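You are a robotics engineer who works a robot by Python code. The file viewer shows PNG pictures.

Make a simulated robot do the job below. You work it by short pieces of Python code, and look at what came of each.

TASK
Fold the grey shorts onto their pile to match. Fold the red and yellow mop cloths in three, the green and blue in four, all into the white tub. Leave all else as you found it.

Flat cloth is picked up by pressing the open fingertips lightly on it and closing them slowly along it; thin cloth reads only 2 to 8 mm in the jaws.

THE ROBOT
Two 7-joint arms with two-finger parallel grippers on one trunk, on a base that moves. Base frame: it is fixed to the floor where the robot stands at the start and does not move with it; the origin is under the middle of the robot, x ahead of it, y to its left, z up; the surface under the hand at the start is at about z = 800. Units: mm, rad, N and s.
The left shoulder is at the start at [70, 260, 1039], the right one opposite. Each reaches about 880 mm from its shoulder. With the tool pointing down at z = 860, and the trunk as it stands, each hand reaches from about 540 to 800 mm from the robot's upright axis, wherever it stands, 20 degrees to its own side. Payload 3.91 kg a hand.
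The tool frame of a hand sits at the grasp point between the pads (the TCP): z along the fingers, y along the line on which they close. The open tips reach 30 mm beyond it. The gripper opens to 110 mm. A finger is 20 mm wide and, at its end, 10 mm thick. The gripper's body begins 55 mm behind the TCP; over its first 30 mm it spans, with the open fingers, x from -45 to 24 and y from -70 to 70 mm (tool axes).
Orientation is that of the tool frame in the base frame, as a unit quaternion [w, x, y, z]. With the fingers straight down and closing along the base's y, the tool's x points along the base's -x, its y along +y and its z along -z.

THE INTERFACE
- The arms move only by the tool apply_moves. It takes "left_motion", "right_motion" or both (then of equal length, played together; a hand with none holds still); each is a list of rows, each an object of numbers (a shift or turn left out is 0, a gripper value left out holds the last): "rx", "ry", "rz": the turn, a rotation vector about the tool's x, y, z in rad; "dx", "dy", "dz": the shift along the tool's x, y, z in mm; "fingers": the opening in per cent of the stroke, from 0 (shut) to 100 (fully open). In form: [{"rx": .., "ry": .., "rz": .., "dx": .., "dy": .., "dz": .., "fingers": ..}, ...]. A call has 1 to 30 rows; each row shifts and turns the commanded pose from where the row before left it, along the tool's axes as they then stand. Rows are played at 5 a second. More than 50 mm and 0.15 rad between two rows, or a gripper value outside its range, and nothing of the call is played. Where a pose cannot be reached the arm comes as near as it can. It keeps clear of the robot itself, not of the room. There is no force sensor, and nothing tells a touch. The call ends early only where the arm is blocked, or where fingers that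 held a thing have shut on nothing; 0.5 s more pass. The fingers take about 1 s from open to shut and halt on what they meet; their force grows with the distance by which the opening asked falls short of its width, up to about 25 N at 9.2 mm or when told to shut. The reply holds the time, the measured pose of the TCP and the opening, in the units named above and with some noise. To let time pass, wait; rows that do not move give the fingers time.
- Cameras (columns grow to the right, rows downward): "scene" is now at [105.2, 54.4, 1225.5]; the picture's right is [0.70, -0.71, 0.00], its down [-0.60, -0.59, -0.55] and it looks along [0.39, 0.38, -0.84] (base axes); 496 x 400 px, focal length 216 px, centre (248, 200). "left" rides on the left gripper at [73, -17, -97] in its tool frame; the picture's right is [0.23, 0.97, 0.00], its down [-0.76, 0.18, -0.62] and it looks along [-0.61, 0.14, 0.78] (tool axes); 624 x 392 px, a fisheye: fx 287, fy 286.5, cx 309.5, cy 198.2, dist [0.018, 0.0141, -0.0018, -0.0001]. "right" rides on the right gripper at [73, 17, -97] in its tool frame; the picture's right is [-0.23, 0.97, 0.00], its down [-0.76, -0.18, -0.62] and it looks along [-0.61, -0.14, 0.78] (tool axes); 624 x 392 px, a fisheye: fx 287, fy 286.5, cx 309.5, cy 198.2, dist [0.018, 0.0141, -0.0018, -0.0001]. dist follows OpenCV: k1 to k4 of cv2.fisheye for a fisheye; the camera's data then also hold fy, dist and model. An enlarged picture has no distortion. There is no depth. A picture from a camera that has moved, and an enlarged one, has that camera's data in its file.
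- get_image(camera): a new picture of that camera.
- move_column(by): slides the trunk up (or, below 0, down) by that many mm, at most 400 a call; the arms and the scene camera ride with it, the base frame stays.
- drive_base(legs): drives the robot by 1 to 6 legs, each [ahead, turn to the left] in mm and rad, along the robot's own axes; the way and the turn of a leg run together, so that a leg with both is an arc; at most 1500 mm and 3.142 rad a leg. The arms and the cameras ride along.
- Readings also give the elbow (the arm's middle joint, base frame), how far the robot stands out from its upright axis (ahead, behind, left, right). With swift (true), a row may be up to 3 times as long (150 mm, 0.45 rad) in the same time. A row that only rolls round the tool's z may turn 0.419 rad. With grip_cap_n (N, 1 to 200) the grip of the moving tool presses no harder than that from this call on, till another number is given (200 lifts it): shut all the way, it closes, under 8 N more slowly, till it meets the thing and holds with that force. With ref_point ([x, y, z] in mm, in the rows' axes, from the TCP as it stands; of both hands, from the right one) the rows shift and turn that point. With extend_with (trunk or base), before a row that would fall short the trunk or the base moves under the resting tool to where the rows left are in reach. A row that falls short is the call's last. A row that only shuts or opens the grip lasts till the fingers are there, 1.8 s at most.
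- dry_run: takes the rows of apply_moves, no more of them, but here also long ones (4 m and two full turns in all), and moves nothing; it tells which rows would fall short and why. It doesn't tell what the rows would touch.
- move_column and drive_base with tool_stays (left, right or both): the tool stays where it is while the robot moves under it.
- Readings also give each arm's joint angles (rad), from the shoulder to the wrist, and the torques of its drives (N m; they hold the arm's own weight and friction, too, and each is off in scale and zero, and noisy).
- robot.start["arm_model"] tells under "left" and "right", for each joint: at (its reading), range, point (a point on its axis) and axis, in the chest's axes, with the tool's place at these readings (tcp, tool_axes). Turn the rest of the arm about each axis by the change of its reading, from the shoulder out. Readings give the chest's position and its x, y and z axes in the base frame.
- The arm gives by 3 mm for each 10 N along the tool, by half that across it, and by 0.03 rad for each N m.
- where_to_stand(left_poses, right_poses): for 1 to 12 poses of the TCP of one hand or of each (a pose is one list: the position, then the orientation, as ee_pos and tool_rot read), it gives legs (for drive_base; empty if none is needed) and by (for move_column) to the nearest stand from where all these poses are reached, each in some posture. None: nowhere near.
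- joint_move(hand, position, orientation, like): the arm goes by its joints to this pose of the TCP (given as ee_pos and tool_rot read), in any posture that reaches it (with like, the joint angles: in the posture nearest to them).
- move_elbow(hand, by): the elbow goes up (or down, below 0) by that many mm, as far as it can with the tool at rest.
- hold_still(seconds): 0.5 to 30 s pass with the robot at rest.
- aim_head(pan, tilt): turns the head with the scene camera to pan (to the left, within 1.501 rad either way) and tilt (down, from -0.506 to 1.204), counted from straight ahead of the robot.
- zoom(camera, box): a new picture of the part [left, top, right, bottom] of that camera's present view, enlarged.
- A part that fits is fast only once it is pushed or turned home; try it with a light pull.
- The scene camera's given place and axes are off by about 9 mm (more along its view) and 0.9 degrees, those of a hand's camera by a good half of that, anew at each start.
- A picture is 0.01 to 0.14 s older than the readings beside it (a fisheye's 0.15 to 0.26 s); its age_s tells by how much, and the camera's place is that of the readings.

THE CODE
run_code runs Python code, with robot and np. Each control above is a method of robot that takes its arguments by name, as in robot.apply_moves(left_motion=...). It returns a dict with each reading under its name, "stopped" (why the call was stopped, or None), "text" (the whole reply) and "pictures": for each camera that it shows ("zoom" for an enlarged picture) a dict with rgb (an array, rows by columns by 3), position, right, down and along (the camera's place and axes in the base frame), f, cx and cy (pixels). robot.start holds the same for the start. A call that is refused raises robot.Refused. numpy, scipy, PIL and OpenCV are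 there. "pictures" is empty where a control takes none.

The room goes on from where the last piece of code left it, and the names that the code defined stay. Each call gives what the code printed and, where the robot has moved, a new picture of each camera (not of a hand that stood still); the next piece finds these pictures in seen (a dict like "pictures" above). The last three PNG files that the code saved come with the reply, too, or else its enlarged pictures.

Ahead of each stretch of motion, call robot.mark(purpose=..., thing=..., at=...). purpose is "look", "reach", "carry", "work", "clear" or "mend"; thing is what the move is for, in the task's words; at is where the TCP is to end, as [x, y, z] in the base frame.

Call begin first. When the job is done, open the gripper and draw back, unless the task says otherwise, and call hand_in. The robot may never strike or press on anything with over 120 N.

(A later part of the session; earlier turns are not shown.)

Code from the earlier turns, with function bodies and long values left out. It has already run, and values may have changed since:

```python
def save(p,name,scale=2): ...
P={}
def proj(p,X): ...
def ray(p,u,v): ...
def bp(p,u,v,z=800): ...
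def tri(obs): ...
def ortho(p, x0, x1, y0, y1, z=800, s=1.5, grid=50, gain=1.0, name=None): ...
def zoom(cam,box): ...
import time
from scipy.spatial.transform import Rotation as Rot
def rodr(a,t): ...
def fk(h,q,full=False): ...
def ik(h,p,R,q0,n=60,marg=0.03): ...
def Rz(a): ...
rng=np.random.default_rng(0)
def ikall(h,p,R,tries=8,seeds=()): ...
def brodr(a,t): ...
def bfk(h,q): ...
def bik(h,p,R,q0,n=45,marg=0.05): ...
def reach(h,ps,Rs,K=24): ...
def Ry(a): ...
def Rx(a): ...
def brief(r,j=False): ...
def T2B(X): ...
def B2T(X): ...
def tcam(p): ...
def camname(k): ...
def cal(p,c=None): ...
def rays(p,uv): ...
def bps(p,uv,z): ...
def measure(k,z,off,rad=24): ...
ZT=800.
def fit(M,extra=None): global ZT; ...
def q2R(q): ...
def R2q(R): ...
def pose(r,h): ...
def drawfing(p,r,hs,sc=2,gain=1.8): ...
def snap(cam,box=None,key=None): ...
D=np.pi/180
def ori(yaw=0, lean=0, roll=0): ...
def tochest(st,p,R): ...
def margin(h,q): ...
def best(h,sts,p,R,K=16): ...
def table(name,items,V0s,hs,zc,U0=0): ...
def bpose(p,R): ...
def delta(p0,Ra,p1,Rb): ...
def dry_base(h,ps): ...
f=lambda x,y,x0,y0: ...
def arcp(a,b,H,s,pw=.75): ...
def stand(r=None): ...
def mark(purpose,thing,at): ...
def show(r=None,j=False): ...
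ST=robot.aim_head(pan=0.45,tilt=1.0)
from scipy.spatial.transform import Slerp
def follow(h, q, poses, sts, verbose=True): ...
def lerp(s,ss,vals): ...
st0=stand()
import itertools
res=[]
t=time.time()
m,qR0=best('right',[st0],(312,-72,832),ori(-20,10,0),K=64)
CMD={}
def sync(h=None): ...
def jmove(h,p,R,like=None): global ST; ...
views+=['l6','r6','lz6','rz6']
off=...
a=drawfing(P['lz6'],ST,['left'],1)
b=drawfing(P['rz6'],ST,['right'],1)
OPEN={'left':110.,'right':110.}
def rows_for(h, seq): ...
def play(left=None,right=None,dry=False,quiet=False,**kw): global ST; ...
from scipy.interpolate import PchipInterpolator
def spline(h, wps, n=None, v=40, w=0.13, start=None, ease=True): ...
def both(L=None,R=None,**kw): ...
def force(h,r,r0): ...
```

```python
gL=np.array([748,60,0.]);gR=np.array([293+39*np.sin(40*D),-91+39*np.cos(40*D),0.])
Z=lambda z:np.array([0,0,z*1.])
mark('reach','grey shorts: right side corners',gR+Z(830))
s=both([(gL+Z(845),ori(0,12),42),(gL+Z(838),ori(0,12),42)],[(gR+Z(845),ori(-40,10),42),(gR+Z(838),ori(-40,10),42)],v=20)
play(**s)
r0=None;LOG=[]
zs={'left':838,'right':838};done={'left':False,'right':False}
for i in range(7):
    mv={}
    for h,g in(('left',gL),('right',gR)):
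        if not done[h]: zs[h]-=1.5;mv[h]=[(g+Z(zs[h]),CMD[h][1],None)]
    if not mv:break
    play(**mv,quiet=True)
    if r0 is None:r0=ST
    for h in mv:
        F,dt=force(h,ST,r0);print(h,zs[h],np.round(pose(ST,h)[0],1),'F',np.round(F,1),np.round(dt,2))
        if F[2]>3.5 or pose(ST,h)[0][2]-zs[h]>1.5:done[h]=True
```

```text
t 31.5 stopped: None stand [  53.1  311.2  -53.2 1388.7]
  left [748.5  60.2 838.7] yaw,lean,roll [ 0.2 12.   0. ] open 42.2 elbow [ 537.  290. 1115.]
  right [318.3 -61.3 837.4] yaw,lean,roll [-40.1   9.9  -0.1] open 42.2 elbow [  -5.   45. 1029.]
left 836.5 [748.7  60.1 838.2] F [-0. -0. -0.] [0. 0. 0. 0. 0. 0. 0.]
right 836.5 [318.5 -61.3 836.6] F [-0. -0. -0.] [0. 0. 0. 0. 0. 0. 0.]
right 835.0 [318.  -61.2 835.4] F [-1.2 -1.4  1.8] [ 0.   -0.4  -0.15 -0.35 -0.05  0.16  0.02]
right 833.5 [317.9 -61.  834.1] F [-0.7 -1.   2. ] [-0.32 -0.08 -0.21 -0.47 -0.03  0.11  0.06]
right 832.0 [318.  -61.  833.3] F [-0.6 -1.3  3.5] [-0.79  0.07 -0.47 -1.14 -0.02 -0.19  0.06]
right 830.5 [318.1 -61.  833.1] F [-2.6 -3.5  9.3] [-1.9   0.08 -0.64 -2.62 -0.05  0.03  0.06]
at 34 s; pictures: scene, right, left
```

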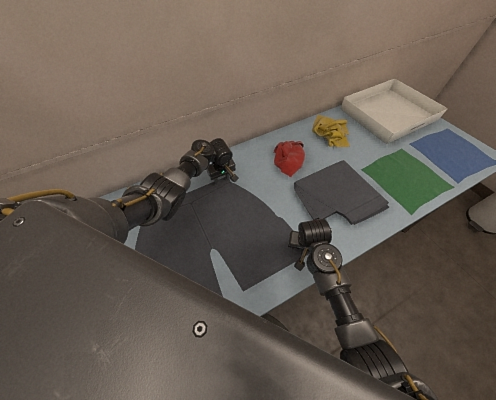

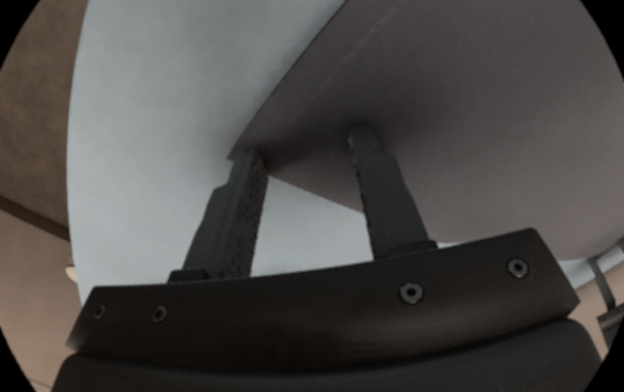

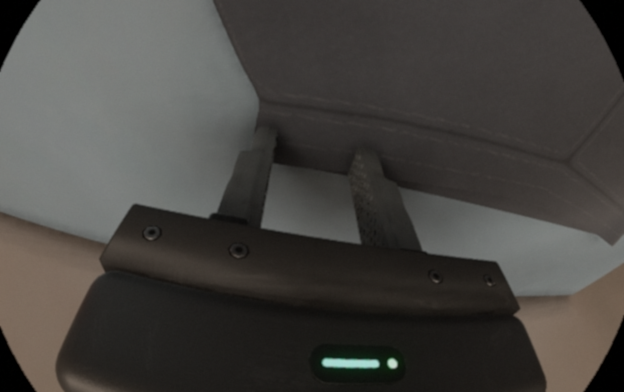

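```python
r0=ST
for i in range(5):
    zs['left']-=1.5
    play(left=[(gL+Z(zs['left']),CMD['left'][1],None)],quiet=True)
    F,dt=force('left',ST,r0);print(zs['left'],np.round(pose(ST,'left')[0],1),'F',np.round(F,1),np.round(dt,2))
    if F[2]>5:break
a=snap('left',[210,60,430,220]);save(np.clip(a['rgb']*1.8,0,255).astype(np.uint8),'a.png',1)
```

```text
835.0 [748.4  59.9 838.1] F [-0.6  1.7  1.8] [-0.61 -1.6  -0.19 -0.34 -0.12  0.15  0.02]
833.5 [748.6  60.  837.9] F [-1.7 -0.   5. ] [-1.84 -0.68 -0.42 -0.85 -0.06  0.33  0.03]
832.0 [748.5  60.  837.8] F [0.  1.2 7.3] [-4.26 -1.7  -0.84 -1.56 -0.37  0.25  0.1 ]
at 35 s; pictures: scene, a.png
```

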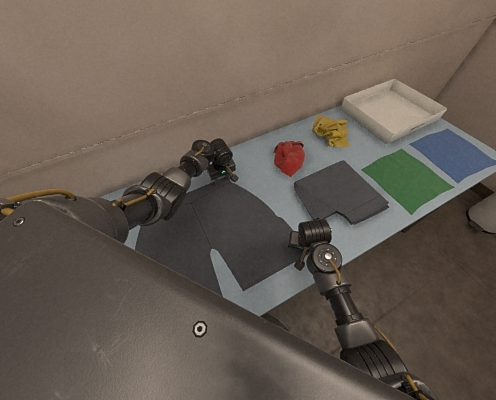

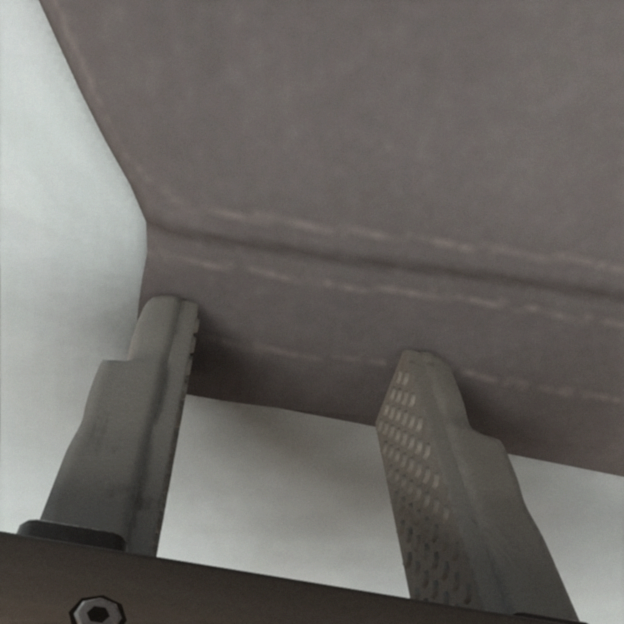

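```python
def pinch_seq(h,still=0,step=6,lift=0):
    # still=+1: the finger on the tool's +y stays put; -1 the other; 0 symmetric
    p,R=CMD[h];o0=OPEN[h];n=int(np.ceil(o0/step));out=[]
    for i in range(1,n+1):
        o=o0*(1-i/n);out.append((p+R[:,1]*still*(o0-max(o,4))/2+Z(lift*i/n),R,o))
    return out+[out[-1]]
mark('reach','grey shorts: pinch the right side corners',CMD['right'][0])
play(left=pinch_seq('left',1,lift=2),right=pinch_seq('right',1))
def handviews(box=(190,30,450,230),gain=1.7,name='a.png',hs=('left','right')):
    ims=[np.clip(snap(h,box)['rgb']*gain,0,255).astype(np.uint8) for h in hs];save(np.concatenate(ims,1),name,1)
handviews()
```

```text
t 36.8 stopped: None stand [  51.9  311.5  -53.2 1388.7]
  left [747.9  76.9 838.1] yaw,lean,roll [ 0.1 12.1 -0.2] open 8.2 elbow [ 535.  306. 1106.]
  right [330.2 -45.7 833.2] yaw,lean,roll [-40.   10.1  -0.1] open 3.6 elbow [   3.   47. 1031.]
at 37 s; pictures: scene, right, left, a.png
```

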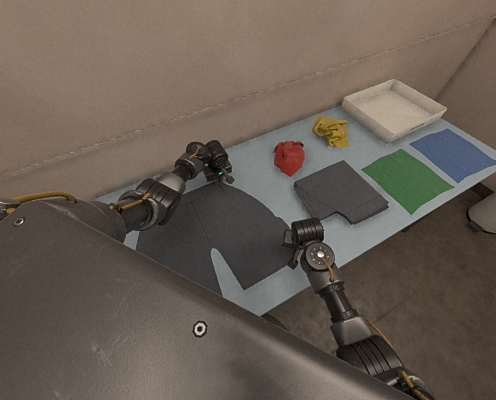

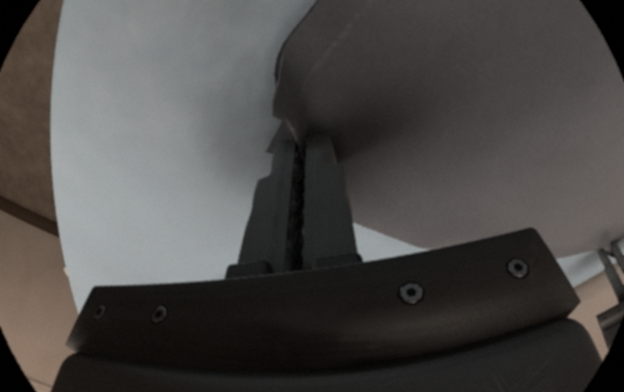

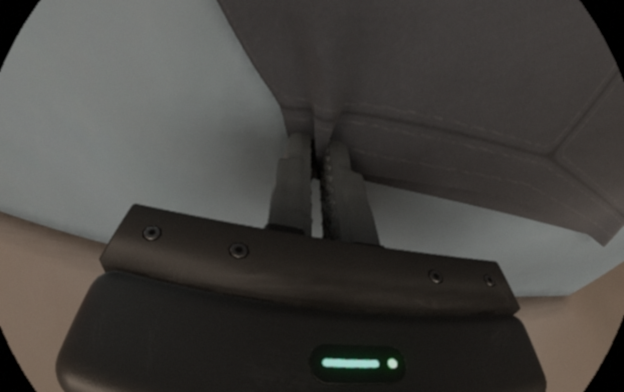

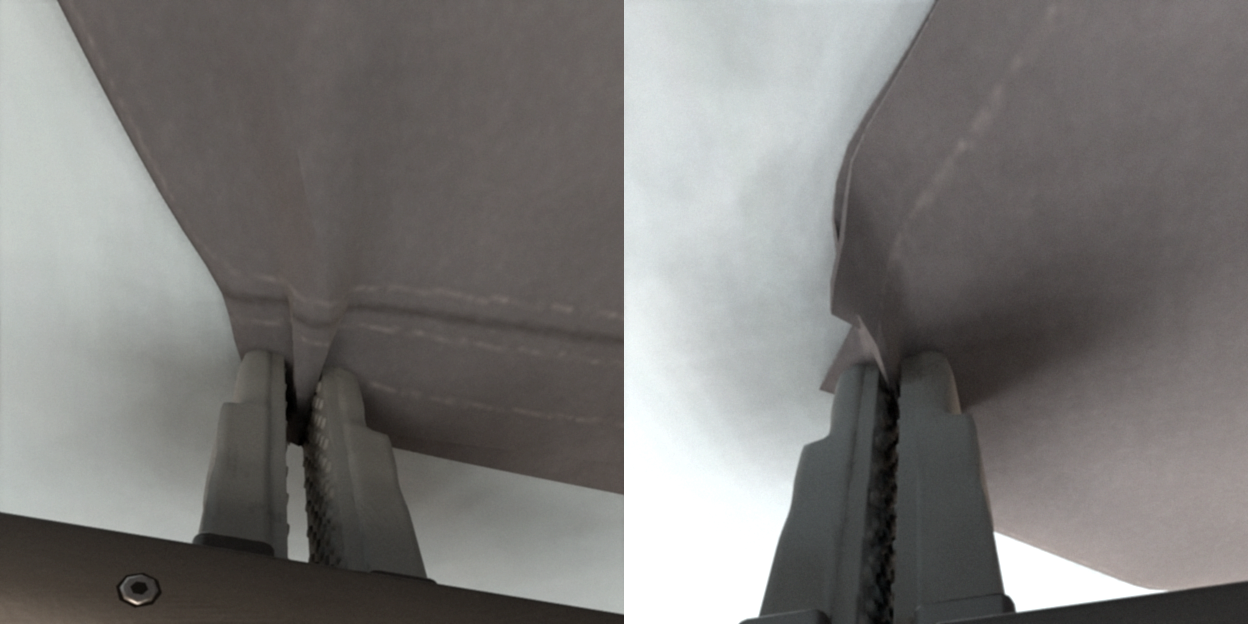

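```python
s=both([((748,102,888),ori(-2,17)),((748,158,932),ori(-6,25)),((748,215,946),ori(-10,30))],
       [((330,5,898),ori(-15,18)),((328,100,950),ori(25,31)),((326,195,972),ori(60,40))],v=26,w=.12)
print(len(s['left']))
if play(**s,dry=True):
    mark('work','grey shorts: fold lengthwise',(326,195,972))
    play(**s);show(j=True)
    a=snap('scene',[110,110,350,320]);save(np.clip(a['rgb']*1.4,0,255).astype(np.uint8),'a.png',2)
```

```text
18
dry: every row is in reach
t 43.1 stopped: None stand [  53.7  311.   -53.2 1388.7]
  left [747.9 215.  946. ] yaw,lean,roll [-10.1  30.1   0.1] open 5.0 elbow [ 480.  442. 1054.]
  right [326.1 195.5 971.4] yaw,lean,roll [59.8 39.8 -0.2] open 3.6 elbow [  84. -130. 1159.]
t 43.1 stopped: None stand [  53.7  311.   -53.2 1388.7]
  left [747.9 215.  946. ] yaw,lean,roll [-10.1  30.1   0.1] open 5.0 elbow [ 480.  442. 1054.]
     q [0.152, 0.41, 0.316, 1.717, -1.089, -1.438, 1.555] tau [12.47, 10.11, 4.47, 6.38, 0.79, -0.16, -0.02]
  right [326.1 195.5 971.4] yaw,lean,roll [59.8 39.8 -0.2] open 3.6 elbow [  84. -130. 1159.]
     q [0.922, 0.026, -1.614, 1.812, -0.925, -0.403, 1.037] tau [15.86, -6.3, 5.78, 5.32, 0.88, 0.46, -0.2]
at 43 s; pictures: scene, right, left, a.png
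```

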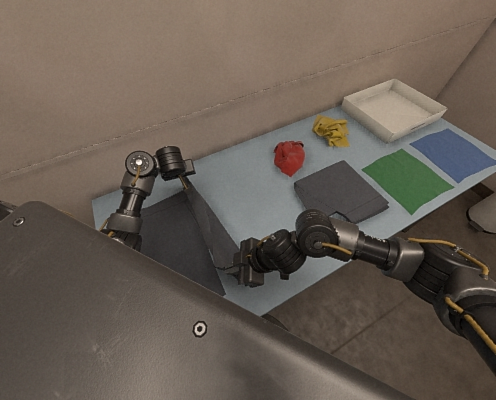

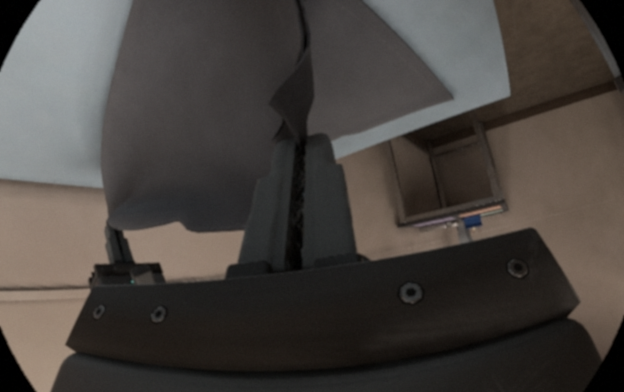

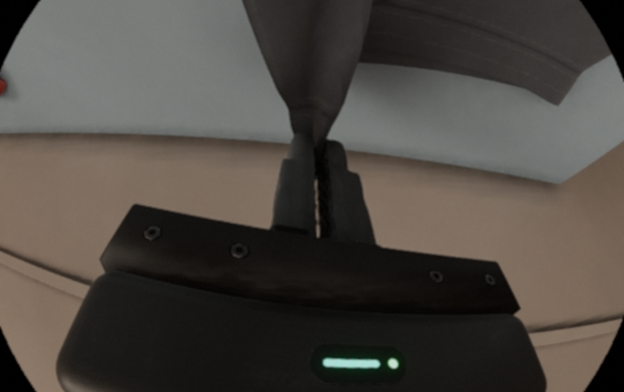

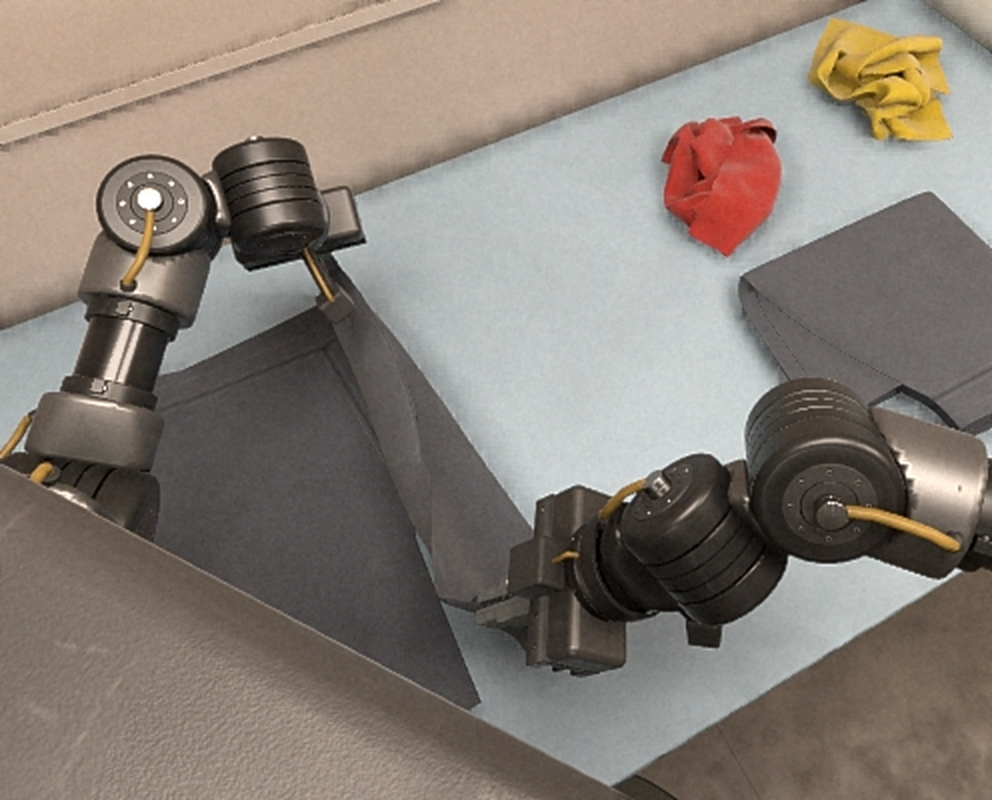

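```python
mark('work','grey shorts: fold lengthwise',(326,195,972))
ST=robot.drive_base(legs=[[0,46*D]],tool_stays='both');show(j=True);print(ST['text'][-300:] if ST['stopped'] else '')
a=snap('scene',[130,80,450,340]);save(np.clip(a['rgb']*1.4,0,255).astype(np.uint8),'a.png',2)
```

```text
t 46.7 stopped: stopped in leg 1: the robot was blocked (the scanner: something stands in the base's way); the commanded pose is now the measured one stand [  53.6  311.   -48.3 1388.7]
  left [748.2 214.2 945.8] yaw,lean,roll [-10.1  30.    0.1] open 5.0 elbow [ 486.  455. 1063.]
     q [0.241, 0.422, 0.126, 1.655, -0.995, -1.426, 1.538] tau [13.99, 9.24, 4.69, 6.74, 0.85, -0.04, 0.02]
  right [326.4 195.  971.2] yaw,lean,roll [60.1 40.  -0.2] open 3.6 elbow [  99. -143. 1155.]
     q [0.909, 0.103, -1.599, 1.876, -0.908, -0.45, 1.07] tau [15.59, -5.01, 5.89, 5.61, 0.98, 0.42, -0.2]
0, 330.0]
chest position: [-36.0, 313.5, 1388.7]
chest axes: [[0.8488, -0.5288, -0.0002], [0.5288, 0.8488, -0.0002], [0.0003, 0.0, 1.0]]
head pan, tilt: [0.45, 1.002]
stopped in leg 1: the robot was blocked (the scanner: something stands in the base's way); the commanded pose is now the measured one
at 47 s; pictures: scene, a.png
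```

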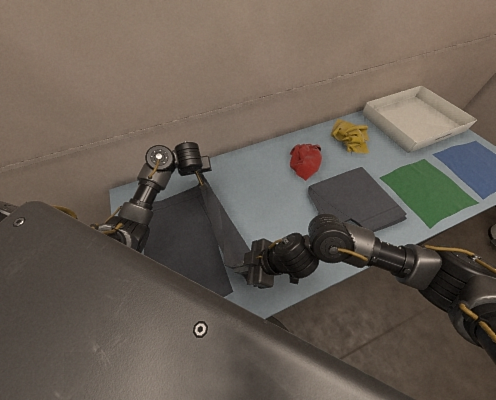

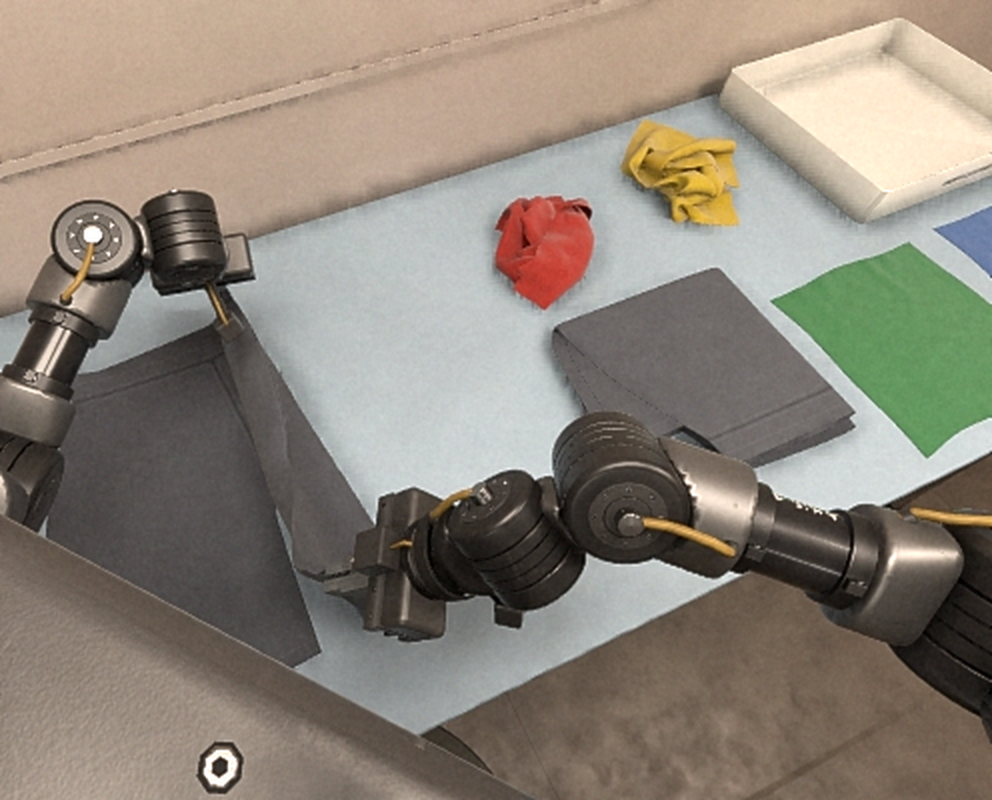

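```python
sync()
def qof(h):return np.array(ST[h+'_joint angles'])
def basepath(legs,st=None,n=5):
    U,V,h,zc=st or stand();out=[]
    for d,a in legs:
        for i in range(n):
            hm=h+a/n/2;U+=d/n*np.cos(hm*D);V+=d/n*np.sin(hm*D);h+=a/n;out.append((U,V,h,zc))
    return out
bpth=basepath([(75,0),(0,40)],n=3)
print([(round(s[0]),round(s[1]),round(np.hypot(233-s[0],559-s[1]))) for s in bpth])
for h in('left','right'):o=follow(h,qof(h),[CMD[h]]*len(bpth),bpth)
st1=bpth[-1]
s=both([((748,270,940),ori(-8,30,-5)),((748,330,895),ori(-5,27,-15)),((748,368,850),ori(-3,25,-25))],
       [((326,290,1000),ori(60,40)),((328,400,945),ori(55,35)),((330,488,850),ori(50,25,-5))],v=45)
follow('right',o[-1][0],[x[:2] for x in s['right']],[st1]*30);
```

```text
[(70, 292, 312), (87, 274, 321), (104, 255, 330), (104, 255, 330), (104, 255, 330), (104, 255, 330)]
l [748. 214. 946.] -48 ok [ 0.17  0.35  0.24  1.75 -0.97 -1.47  1.42] m0.50 el [ 472.  440. 1046.]
l [748. 214. 946.] -48 ok [ 0.1   0.29  0.33  1.83 -0.92 -1.5   1.3 ] m0.51 el [ 457.  424. 1033.]
l [748. 214. 946.] -48 ok [ 0.04  0.22  0.41  1.92 -0.87 -1.51  1.17] m0.50 el [ 443.  409. 1024.]
l [748. 214. 946.] -35 ok [ 0.25  0.3  -0.06  1.74 -0.76 -1.48  1.27] m0.53 el [ 469.  450. 1045.]
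l [748. 214. 946.] -22 ok [ 0.49  0.23 -0.45  1.51 -0.66 -1.39  1.28] m0.61 el [ 476.  467. 1074.]
l [748. 214. 946.] -8 ok [ 0.69  0.06 -0.74  1.23 -0.56 -1.26  1.24] m0.46 el [ 465.  466. 1110.]
r [326. 195. 971.] -48 ok [ 0.9   0.09 -1.64  1.93 -0.89 -0.51  1.11] m0.49 el [ 117. -156. 1151.]
r [326. 195. 971.] -48 ok [ 0.88  0.08 -1.68  1.98 -0.88 -0.57  1.15] m0.48 el [ 135. -168. 1145.]
r [326. 195. 971.] -48 ok [ 0.86  0.06 -1.72  2.02 -0.87 -0.64  1.18] m0.46 el [ 153. -177. 1138.]
r [326. 195. 971.] -35 ok [ 0.82  0.22 -1.7   2.16 -0.8  -0.8   1.26] m0.36 el [ 206. -197. 1130.]
r [326. 195. 971.] -22 ok [ 0.73  0.39 -1.68  2.28 -0.68 -0.98  1.24] m0.23 el [ 254. -208. 1118.]
r [326. 195. 971.] -8 ok [ 0.45  0.59 -1.52  2.39 -0.4  -1.13  0.92] m0.13 el [ 255. -216. 1091.]
r [326. 215. 982.] -8 ok [ 0.58  0.5  -1.63  2.4  -0.47 -1.2   1.11] m0.12 el [ 299. -192. 1097.]
r [326. 254. 996.] -8 ok [ 1.05  0.15 -2.09  2.37 -0.53 -1.29  1.79] m0.14 el [ 448.  -88. 1188.]
r [ 326.  293. 1000.] -8 ok [ 1.33 -0.32 -2.27  2.31 -0.93 -1.26  2.73] m0.08 el [ 490.   78. 1286.]
r [326. 331. 990.] -8 ok [ 1.18 -0.33 -2.11  2.18 -1.22 -1.18  2.8 ] m0.07 el [ 470.   88. 1241.]
r [327. 368. 968.] -8 ok [ 1.03 -0.31 -2.01  2.01 -1.17 -1.16  2.55] m0.10 el [ 447.   84. 1195.]
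r [328. 402. 943.] -8 ok [ 0.9  -0.31 -1.96  1.84 -1.07 -1.16  2.31] m0.09 el [ 421.   90. 1161.]
r [329. 432. 918.] -8 ok [ 0.77 -0.34 -1.9   1.65 -1.02 -1.18  2.11] m0.06 el [ 389.  108. 1133.]
r [329. 460. 888.] -8 ok [ 0.61 -0.36 -1.83  1.45 -0.82 -1.22  1.75] m0.04 el [ 347.  119. 1102.]
r [330. 480. 862.] -8 ok [ 0.48 -0.37 -1.79  1.31 -0.53 -1.25  1.37] m0.03 el [ 310.  128. 1082.]
r [330. 488. 850.] -8 ok [ 0.41 -0.37 -1.77  1.24 -0.33 -1.25  1.13] m0.03 el [ 288.  133. 1073.]
at 47 s; pictures: none, as the robot has not moved
```

```python
bpth=basepath([(85,0),(-70,43)],n=4)
print([(round(s[0]),round(s[1]),round(np.hypot(233-s[0],559-s[1]))) for s in bpth])
st1=bpth[-1]
for h in('left','right'):
    o=follow(h,qof(h),[CMD[h]]*len(bpth),bpth,False);print([round(float(margin(h,a.copy())),2) if ok else -1 for a,ok,_ in o])
    follow(h,o[-1][0],[x[:2] for x in s[h]],[st1]*30);
```

```text
[(68, 295, 311), (82, 279, 318), (96, 263, 326), (110, 248, 335), (97, 259, 329), (83, 269, 327), (66, 275, 329), (49, 278, 336)]
[0.5, 0.52, 0.5, 0.49, 0.53, 0.61, 0.53, 0.29]
l [748. 226. 946.] -5 ok [ 0.86 -0.08 -0.8   0.82 -0.45 -1.04  1.13] m0.32 el [ 436.  451. 1161.]
l [748. 249. 943.] -5 ok [ 0.83 -0.03 -0.75  0.9  -0.5  -1.04  1.15] m0.38 el [ 432.  473. 1149.]
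l [748. 270. 940.] -5 ok [ 0.79  0.02 -0.71  0.96 -0.54 -1.02  1.17] m0.42 el [ 427.  492. 1140.]
l [748. 289. 932.] -5 ok [ 0.77  0.05 -0.65  0.97 -0.58 -0.98  1.19] m0.46 el [ 422.  507. 1133.]
l [748. 308. 917.] -5 ok [ 0.75  0.08 -0.61  0.95 -0.61 -0.91  1.19] m0.48 el [ 418.  519. 1128.]
l [748. 325. 900.] -5 ok [ 0.73  0.11 -0.58  0.91 -0.62 -0.84  1.19] m0.51 el [ 416.  529. 1125.]
l [748. 340. 885.] -5 ok [ 0.72  0.12 -0.54  0.86 -0.64 -0.74  1.18] m0.53 el [ 414.  537. 1123.]
l [748. 354. 869.] -5 ok [ 0.72  0.14 -0.52  0.78 -0.66 -0.64  1.16] m0.48 el [ 414.  543. 1123.]
l [748. 364. 856.] -5 ok [ 0.73  0.14 -0.5   0.7  -0.66 -0.55  1.14] m0.40 el [ 416.  545. 1126.]
l [748. 368. 850.] -5 ok [ 0.74  0.14 -0.49  0.65 -0.67 -0.5   1.13] m0.35 el [ 419.  545. 1128.]
[0.49, 0.48, 0.47, 0.45, 0.39, 0.31, 0.24, 0.17]
r [326. 215. 982.] -5 ok [ 0.72  0.59 -1.61  2.36 -0.55 -1.04  1.26] m0.15 el [ 294. -192. 1138.]
r [326. 254. 996.] -5 ok [ 0.89  0.4  -1.73  2.35 -0.71 -1.12  1.62] m0.16 el [ 358. -132. 1157.]
r [ 326.  293. 1000.] -5 ok [ 1.    0.22 -1.82  2.3  -0.85 -1.15  1.93] m0.22 el [ 401.  -67. 1179.]
r [326. 331. 990.] -5 ok [ 1.04  0.04 -1.86  2.19 -1.   -1.14  2.19] m0.33 el [ 418.   -2. 1190.]
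r [327. 368. 968.] -5 ok [ 0.95 -0.04 -1.82  2.03 -1.02 -1.14  2.13] m0.36 el [ 400.   30. 1164.]
r [328. 402. 943.] -5 ok [ 0.84 -0.09 -1.76  1.87 -0.95 -1.15  1.96] m0.31 el [ 374.   51. 1134.]
r [329. 432. 918.] -5 ok [ 0.73 -0.16 -1.7   1.69 -0.93 -1.18  1.82] m0.24 el [ 344.   81. 1111.]
r [329. 460. 888.] -5 ok [ 0.65 -0.23 -1.69  1.5  -0.8  -1.19  1.63] m0.17 el [ 319.  110. 1098.]
r [330. 480. 862.] -5 ok [ 0.58 -0.29 -1.7   1.34 -0.66 -1.18  1.47] m0.11 el [ 299.  132. 1092.]
r [330. 488. 850.] -5 ok [ 0.53 -0.31 -1.68  1.26 -0.54 -1.19  1.32] m0.09 el [ 283.  140. 1084.]
at 47 s; pictures: none, as the robot has not moved
```

```python
mark('mend','grey shorts: fold lengthwise, base away from the table leg',(326,195,972))
ST=robot.drive_base(legs=[[85,0],[-70,45*D]],tool_stays='both');show(j=True)
a=snap('scene',[170,80,490,340]);save(np.clip(a['rgb']*1.4,0,255).astype(np.uint8),'a.png',2)
```

```text
t 55.0 stopped: stopped in leg 2: the robot was blocked (the scanner: something stands in the base's way); the commanded pose is now the measured one stand [  87.6  266.4  -30.7 1388.6]
  left [747.5 207.5 945.9] yaw,lean,roll [-10.6  30.2   0.1] open 5.0 elbow [ 494.  464. 1075.]
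     q [0.438, 0.339, -0.311, 1.566, -0.888, -1.395, 1.518] tau [17.76, 4.07, 4.94, 6.77, 0.87, -0.03, 0.01]
  right [326.  192.4 971. ] yaw,lean,roll [59.6 39.8 -0.1] open 3.6 elbow [ 199. -197. 1126.]
     q [0.787, 0.298, -1.618, 2.173, -0.827, -0.806, 1.253] tau [13.02, -2.92, 4.49, 6.49, 1.0, 0.31, -0.2]
at 55 s; pictures: scene, left, a.png
```

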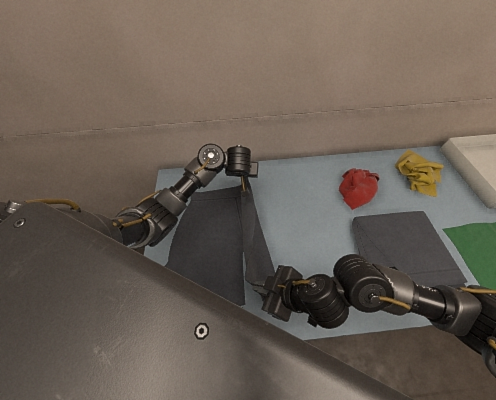

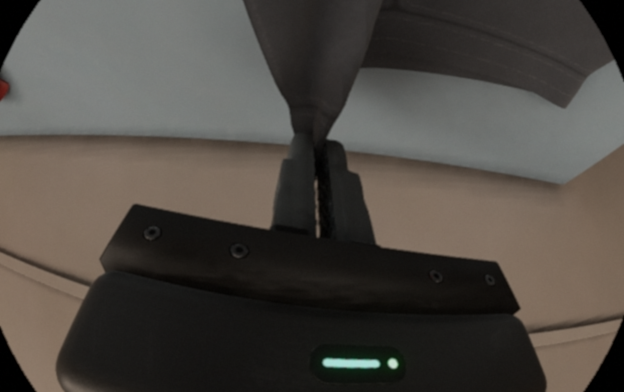

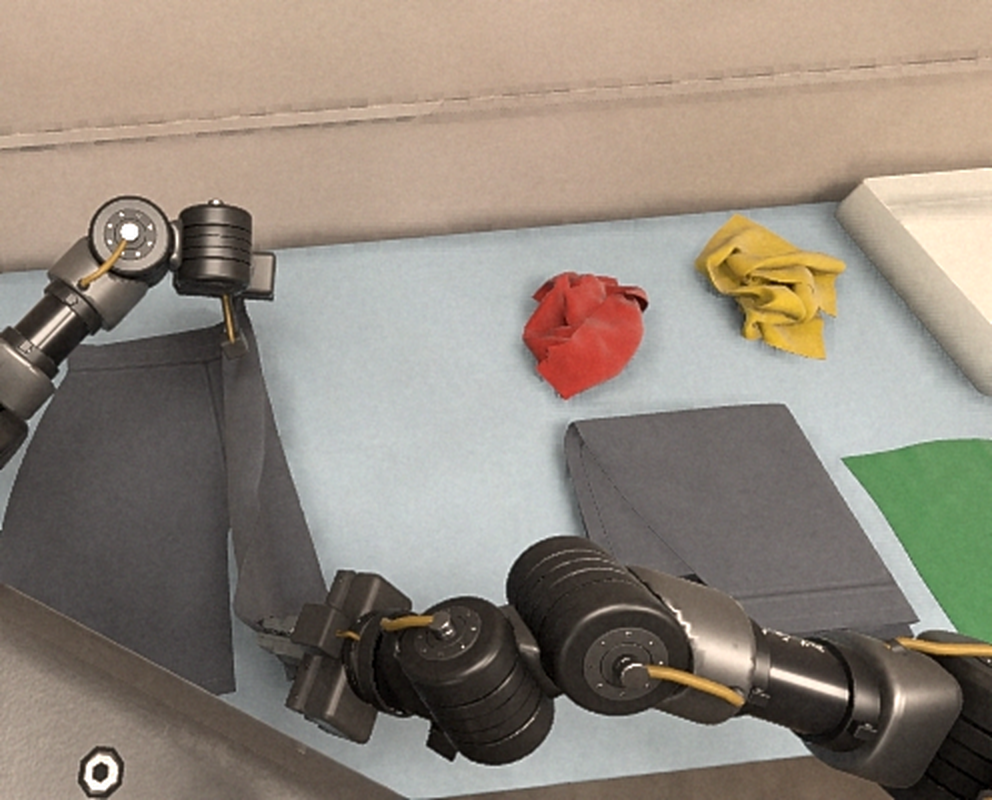

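```python
ST=robot.drive_base(legs=[[0,8*D],[-50,22*D]],tool_stays='both');show(j=True)
```

```text
t 57.9 stopped: stopped in leg 1: the robot was blocked (the scanner: something stands in the base's way); the commanded pose is now the measured one stand [  87.6  266.4  -29.9 1388.6]
  left [747.3 206.8 945.6] yaw,lean,roll [-10.8  30.    0.3] open 5.0 elbow [ 494.  464. 1077.]
     q [0.454, 0.33, -0.332, 1.55, -0.878, -1.389, 1.508] tau [17.69, 3.64, 4.99, 6.66, 0.85, -0.01, -0.01]
  right [326.5 191.8 970.6] yaw,lean,roll [59.6 39.8 -0.1] open 3.6 elbow [ 202. -198. 1126.]
     q [0.784, 0.309, -1.614, 2.178, -0.82, -0.813, 1.251] tau [13.03, -2.64, 4.62, 6.45, 0.98, 0.34, -0.17]
at 58 s; pictures: scene
```

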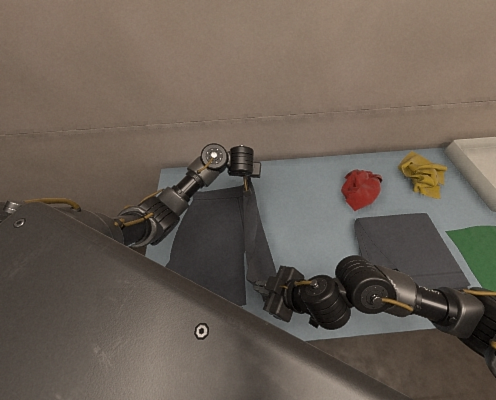

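```python
sync()
combos=[(y,l,r_) for y in(0,20,40,60,80,100) for l in(0,15,30,45) for r_ in(-15,0)]
for st in[(87.6,266.4,h,1388.6) for h in(-30,-15,0,12)]+[(30,282,-15,1388.6)]:
    ps,Rs=zip(*[tochest(st,(330,486,850),ori(*c)) for c in combos])
    K=20;lo=np.array([-.3,-.3,-2,.5,-1,-1.5,-1.5]);hi=np.array([1.4,1.2,0,2.2,1,0,2.5])
    q,ok=bik('right',np.repeat(ps,K,0),np.repeat(Rs,K,0),lo+rng.random((len(ps)*K,7))*(hi-lo),marg=.02)
    m=np.where(ok,margin('right',q),-1).reshape(-1,K).max(1)
    L=[(round(float(ori(*c)[1,2]),2),c,round(float(x),2)) for c,x in zip(combos,m) if x>.05]
    print(st,sorted(L)[:7])
```

```text
(87.6, 266.4, -30, 1388.6) [(0.45, (40, 45, 0), 0.09), (0.45, (80, 30, -15), 0.05), (0.52, (60, 45, -15), 0.12), (0.61, (60, 45, 0), 0.13), (0.66, (80, 45, -15), 0.14), (0.7, (80, 45, 0), 0.08), (0.73, (100, 45, -15), 0.06)]
(87.6, 266.4, -15, 1388.6) [(0.32, (40, 30, 0), 0.07), (0.32, (60, 30, -15), 0.06), (0.43, (60, 30, 0), 0.12), (0.45, (40, 45, 0), 0.14), (0.45, (80, 30, -15), 0.14), (0.49, (80, 30, 0), 0.1), (0.52, (60, 45, -15), 0.18)]
(87.6, 266.4, 0, 1388.6) [(0.09, (20, 15, 0), 0.06), (0.1, (60, 15, -15), 0.07), (0.15, (40, 30, -15), 0.05), (0.17, (20, 30, 0), 0.08), (0.17, (40, 15, 0), 0.1), (0.21, (80, 15, -15), 0.13), (0.22, (60, 15, 0), 0.11)]
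(87.6, 266.4, 12, 1388.6) [(-0.15, (20, 15, -15), 0.05), (-0.13, (60, 0, -15), 0.06), (-0.04, (20, 30, -15), 0.07), (-0.04, (80, 0, -15), 0.11), (-0.03, (40, 15, -15), 0.12), (0.0, (0, 0, 0), 0.08), (0.0, (0, 15, 0), 0.13)]
(30, 282, -15, 1388.6) [(0.31, (40, 45, -15), 0.05), (0.32, (40, 30, 0), 0.08), (0.32, (60, 30, -15), 0.08), (0.43, (60, 30, 0), 0.11), (0.45, (40, 45, 0), 0.15), (0.45, (80, 30, -15), 0.13), (0.49, (80, 30, 0), 0.07)]
at 58 s; pictures: none, as the robot has not moved
```

```python
def G(p,yaw=0,lean=0,roll=0,o=None,d=25):
    R=ori(yaw,lean,roll);return (np.array(p,float)-d*R[:,2],R,o)
s=both([G((756,275,918),-8,27,-10),G((754,335,878),-4,22,-22),G((753,375,826),0,18,-32)],
       [G((330,310,985),58,40),G((331,415,925),52,41),G((333,494,824),46,42)],v=26,w=.12)
print(len(s['left']))
if play(**s,dry=True):
    mark('work','grey shorts: fold lengthwise',s['right'][-1][0])
    play(**s);show(j=True)
    a=snap('scene',[120,130,330,330]);save(np.clip(a['rgb']*1.4,0,255).astype(np.uint8),'b.png',2);handviews(box=(120,0,500,240))
```

```text
17
dry: right hand would fall short: row 11, 12, 13, 14, 15, 16, 17 (row 11: the arm would meet the robot's body; short by 11.0 mm and 0.017 rad; no clear posture reaches the last pose from here; it does with the base -300.0 mm ahead and 0.0 to the left and the trunk moved by -150.0; with extend_with the robot looks for a place from which the rows are in reach)
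at 58 s; pictures: scene
```

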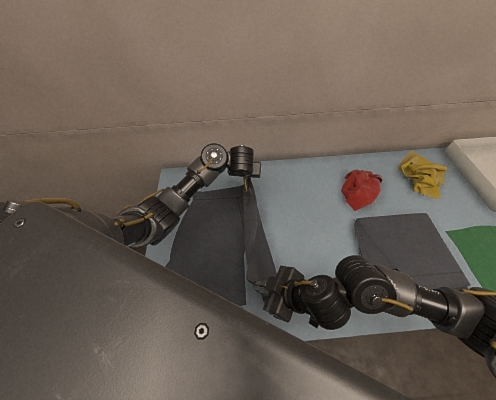

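```python
s=both([G((756,275,918),-8,27,-10),G((754,335,878),-4,22,-22),G((753,375,826),0,18,-32)],
       [G((400,236,942),30,33)],v=24,w=.12)
print(len(s['left']))
if play(**s,dry=True):
    mark('work','grey shorts: lay the waist corner',s['left'][-1][0])
    play(**s);show(j=True)
    a=snap('scene',[120,130,330,330]);save(np.clip(a['rgb']*1.4,0,255).astype(np.uint8),'b.png',2);handviews(box=(120,0,500,240))
```

```text
12
dry: every row is in reach
t 60.9 stopped: None stand [  87.5  266.1  -29.9 1388.3]
  left [745.3 387.4 846.5] yaw,lean,roll [ -0.1  18.1 -32.1] open 5.0 elbow [ 424.  551. 1051.]
  right [388.  229.4 962.8] yaw,lean,roll [29.9 33.  -0.2] open 3.4 elbow [ 290.  -88. 1141.]
t 60.9 stopped: None stand [  87.5  266.1  -29.9 1388.3]
  left [745.3 387.4 846.5] yaw,lean,roll [ -0.1  18.1 -32.1] open 5.0 elbow [ 424.  551. 1051.]
     q [0.15, 0.386, 0.414, 1.262, -1.131, -0.686, 1.307] tau [11.53, 11.13, 3.52, 6.79, 0.4, 0.4, 0.06]
  right [388.  229.4 962.8] yaw,lean,roll [29.9 33.  -0.2] open 3.4 elbow [ 290.  -88. 1141.]
     q [0.859, -0.061, -1.662, 1.963, -1.274, -1.122, 2.213] tau [13.58, -7.7, 5.57, 4.91, 0.66, -0.46, -0.09]
at 61 s; pictures: scene, right, left, b.png, a.png
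```

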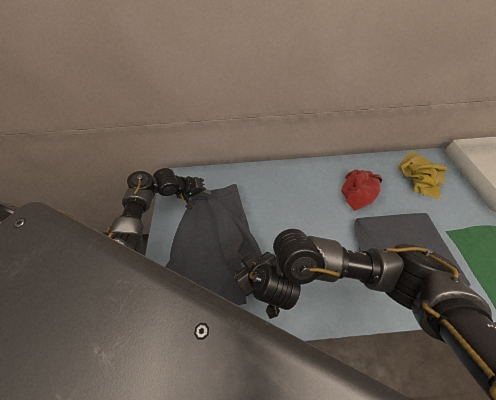

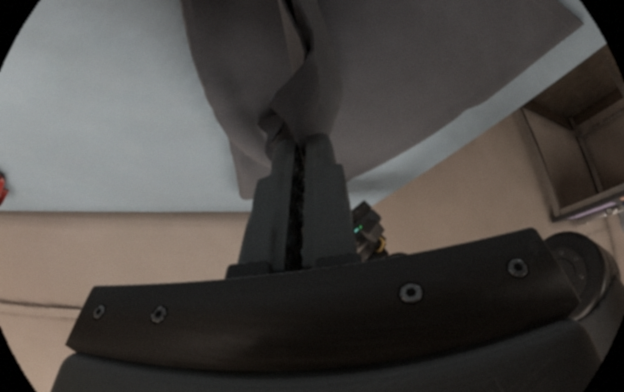

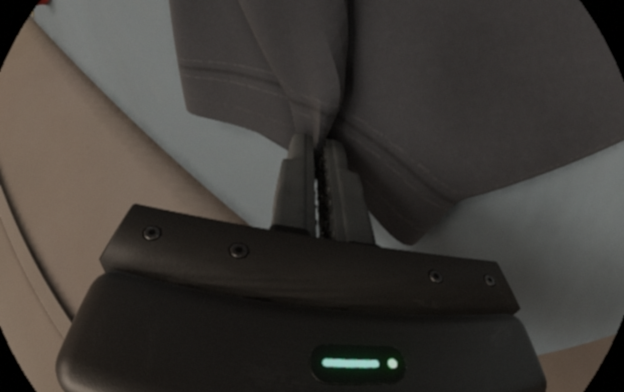

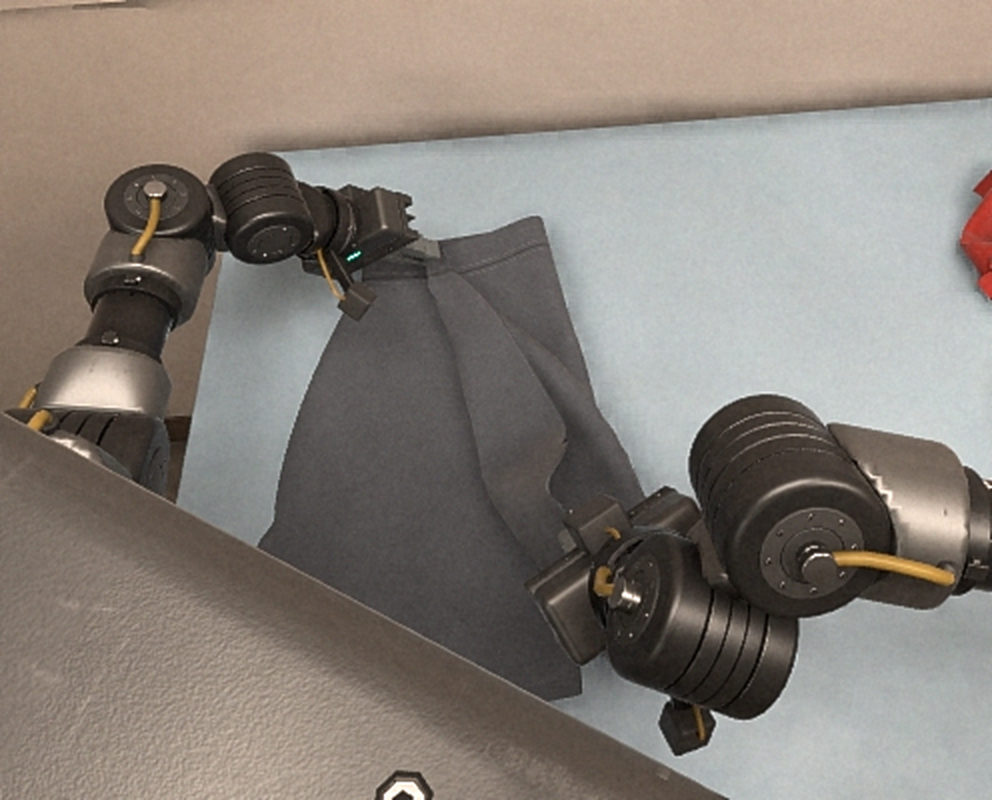

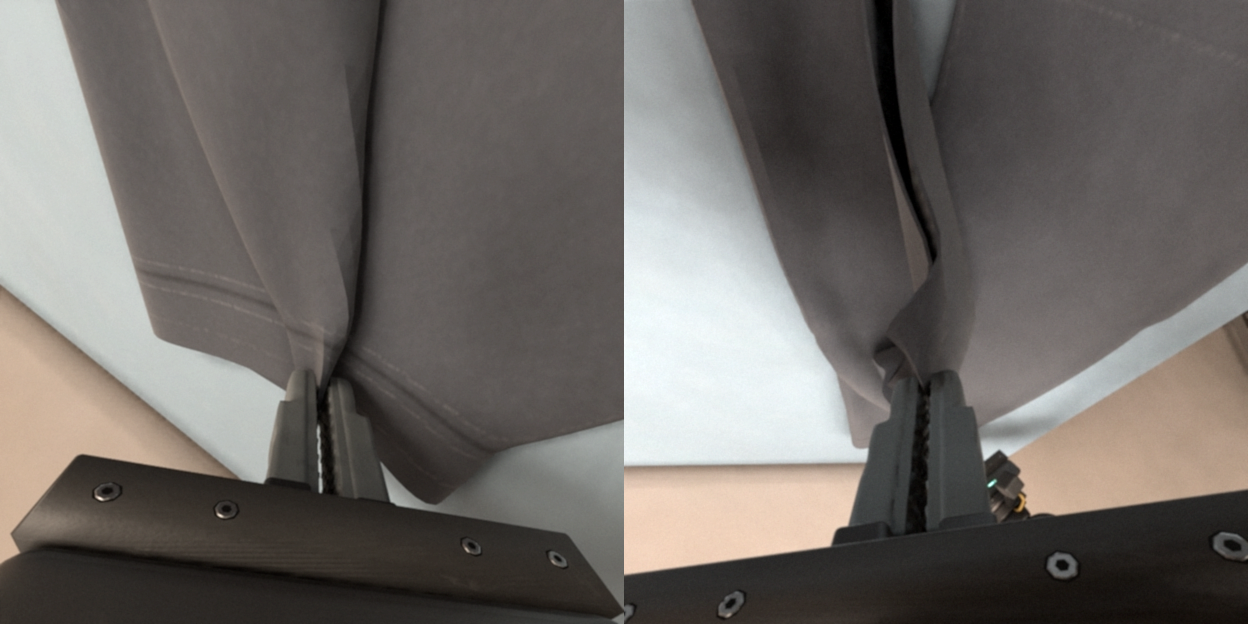

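```python
p,R=CMD['left']
s=[(p-R[:,1]*3,R,12),(p-R[:,1]*7,R,20),(p-R[:,1]*10+[0,6,0],R,28)]
OPEN['left']=28
s+=spline('left',[(p+[0,35,8],R,34),(p+[-15,60,75],ori(-10,18,-15),42)],start=s[-1][:2],v=20)
mark('clear','grey shorts: waist corner',s[-1][0])
play(left=s)
a=snap('scene',[120,130,330,330]);save(np.clip(a['rgb']*1.4,0,255).astype(np.uint8),'b.png',2)
_=ortho(cal(a),250,830,100,600,z=805,s=1.6,gain=1.5,name='a.png')
```

```text
t 63.6 stopped: None stand [  87.6  266.5  -29.9 1388.8]
  left [730.4 447.8 920.7] yaw,lean,roll [ -9.8  18.  -14.9] open 41.8 elbow [ 458.  634. 1105.]
  right [388.  229.7 962.6] yaw,lean,roll [29.9 33.  -0.2] open 3.4 elbow [ 290.  -88. 1141.]
at 64 s; pictures: scene, left, b.png, a.png
```

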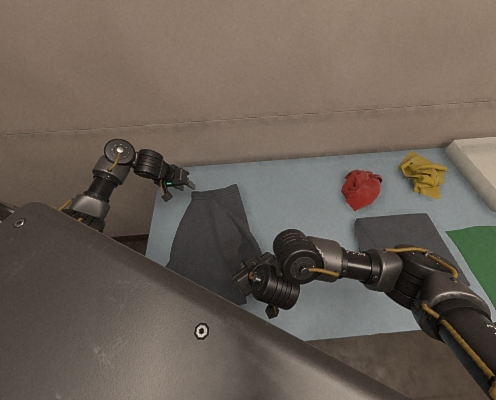

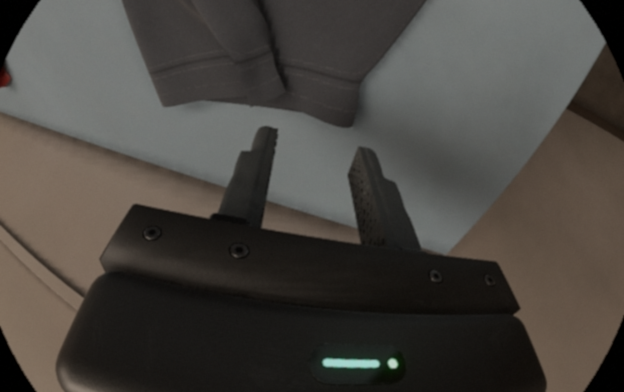

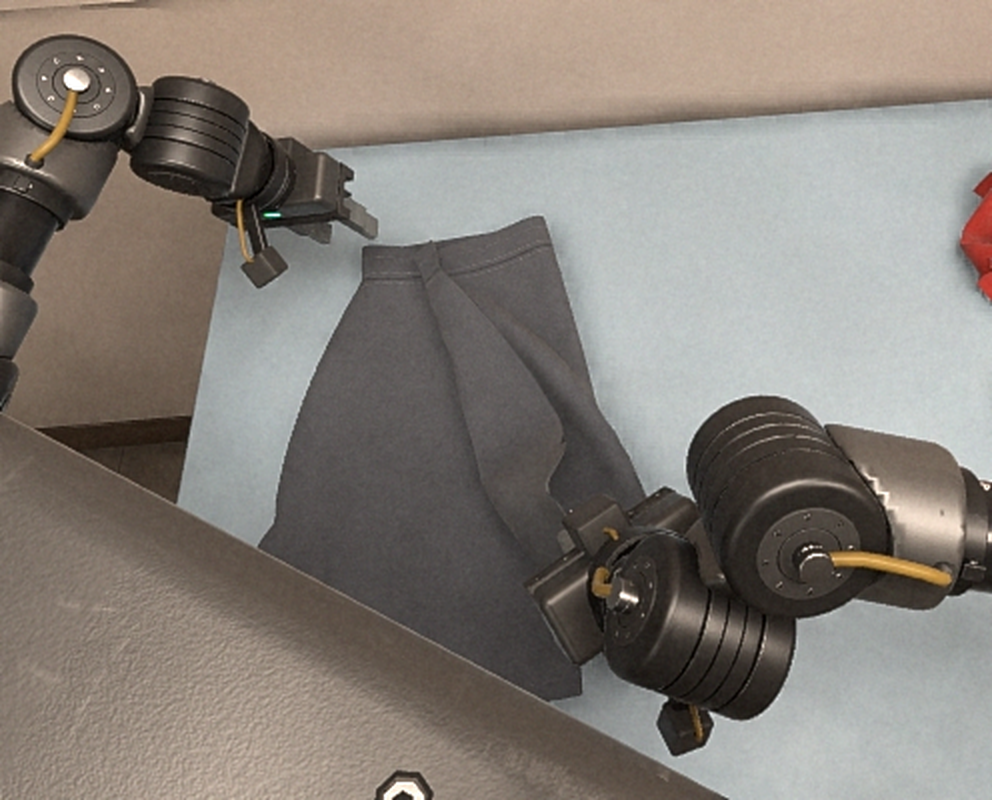

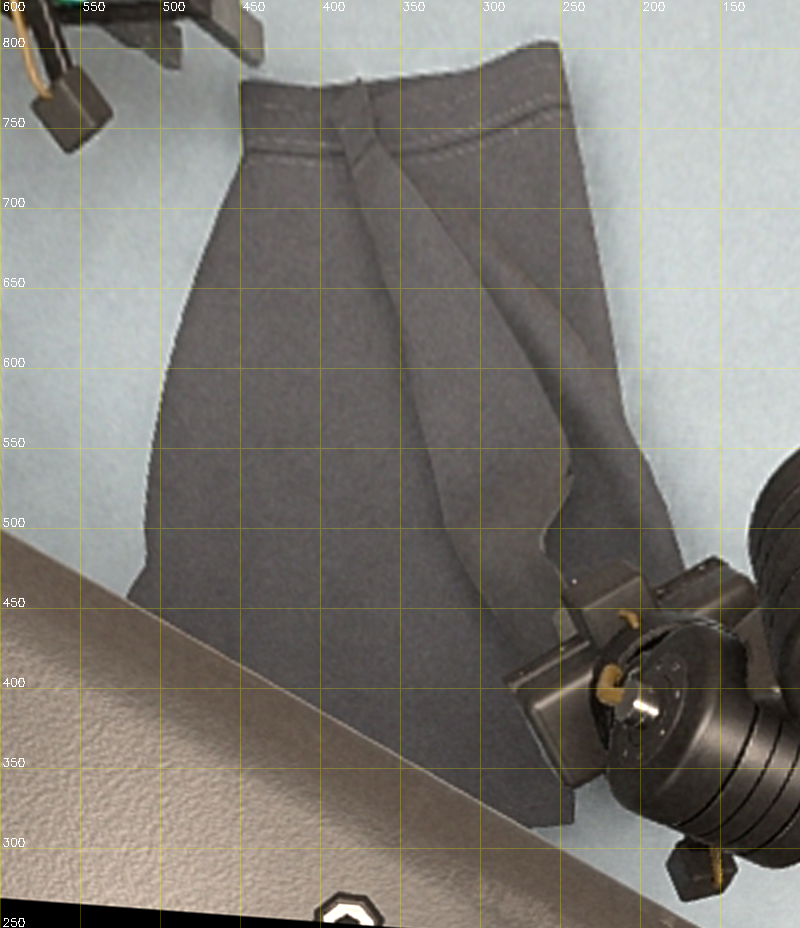

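```python
mark('work','grey shorts: carry the hem across',(345,420,962))
ST=robot.drive_base(legs=[[0,39*D]]);show(j=True);sync()
ST=robot.aim_head(pan=0.05,tilt=1.1)
a=snap('scene',[120,100,370,320]);save(np.clip(a['rgb']*1.4,0,255).astype(np.uint8),'b.png',2)
_=ortho(cal(a),250,830,100,600,z=805,s=1.6,gain=1.5,name='a.png')
```

```text
t 65.9 stopped: stopped in leg 1: the robot was blocked (the scanner: something stands in the base's way); the commanded pose is now the measured one stand [  88.5  265.9  -28.7 1388.8]
  left [727.6 460.7 920.6] yaw,lean,roll [ -8.6  18.  -15. ] open 41.8 elbow [ 451.  641. 1105.]
     q [0.133, 0.682, 0.19, 1.562, -1.414, -0.728, 1.712] tau [10.67, 13.81, 6.15, 5.35, 0.7, 0.21, 0.01]
  right [389.7 235.4 962.7] yaw,lean,roll [31.1 33.1 -0.2] open 3.4 elbow [ 298.  -84. 1141.]
     q [0.857, -0.061, -1.662, 1.962, -1.271, -1.124, 2.208] tau [13.89, -7.03, 5.57, 5.11, 0.71, -0.39, -0.1]
at 67 s; pictures: scene, right, left, b.png, a.png
```

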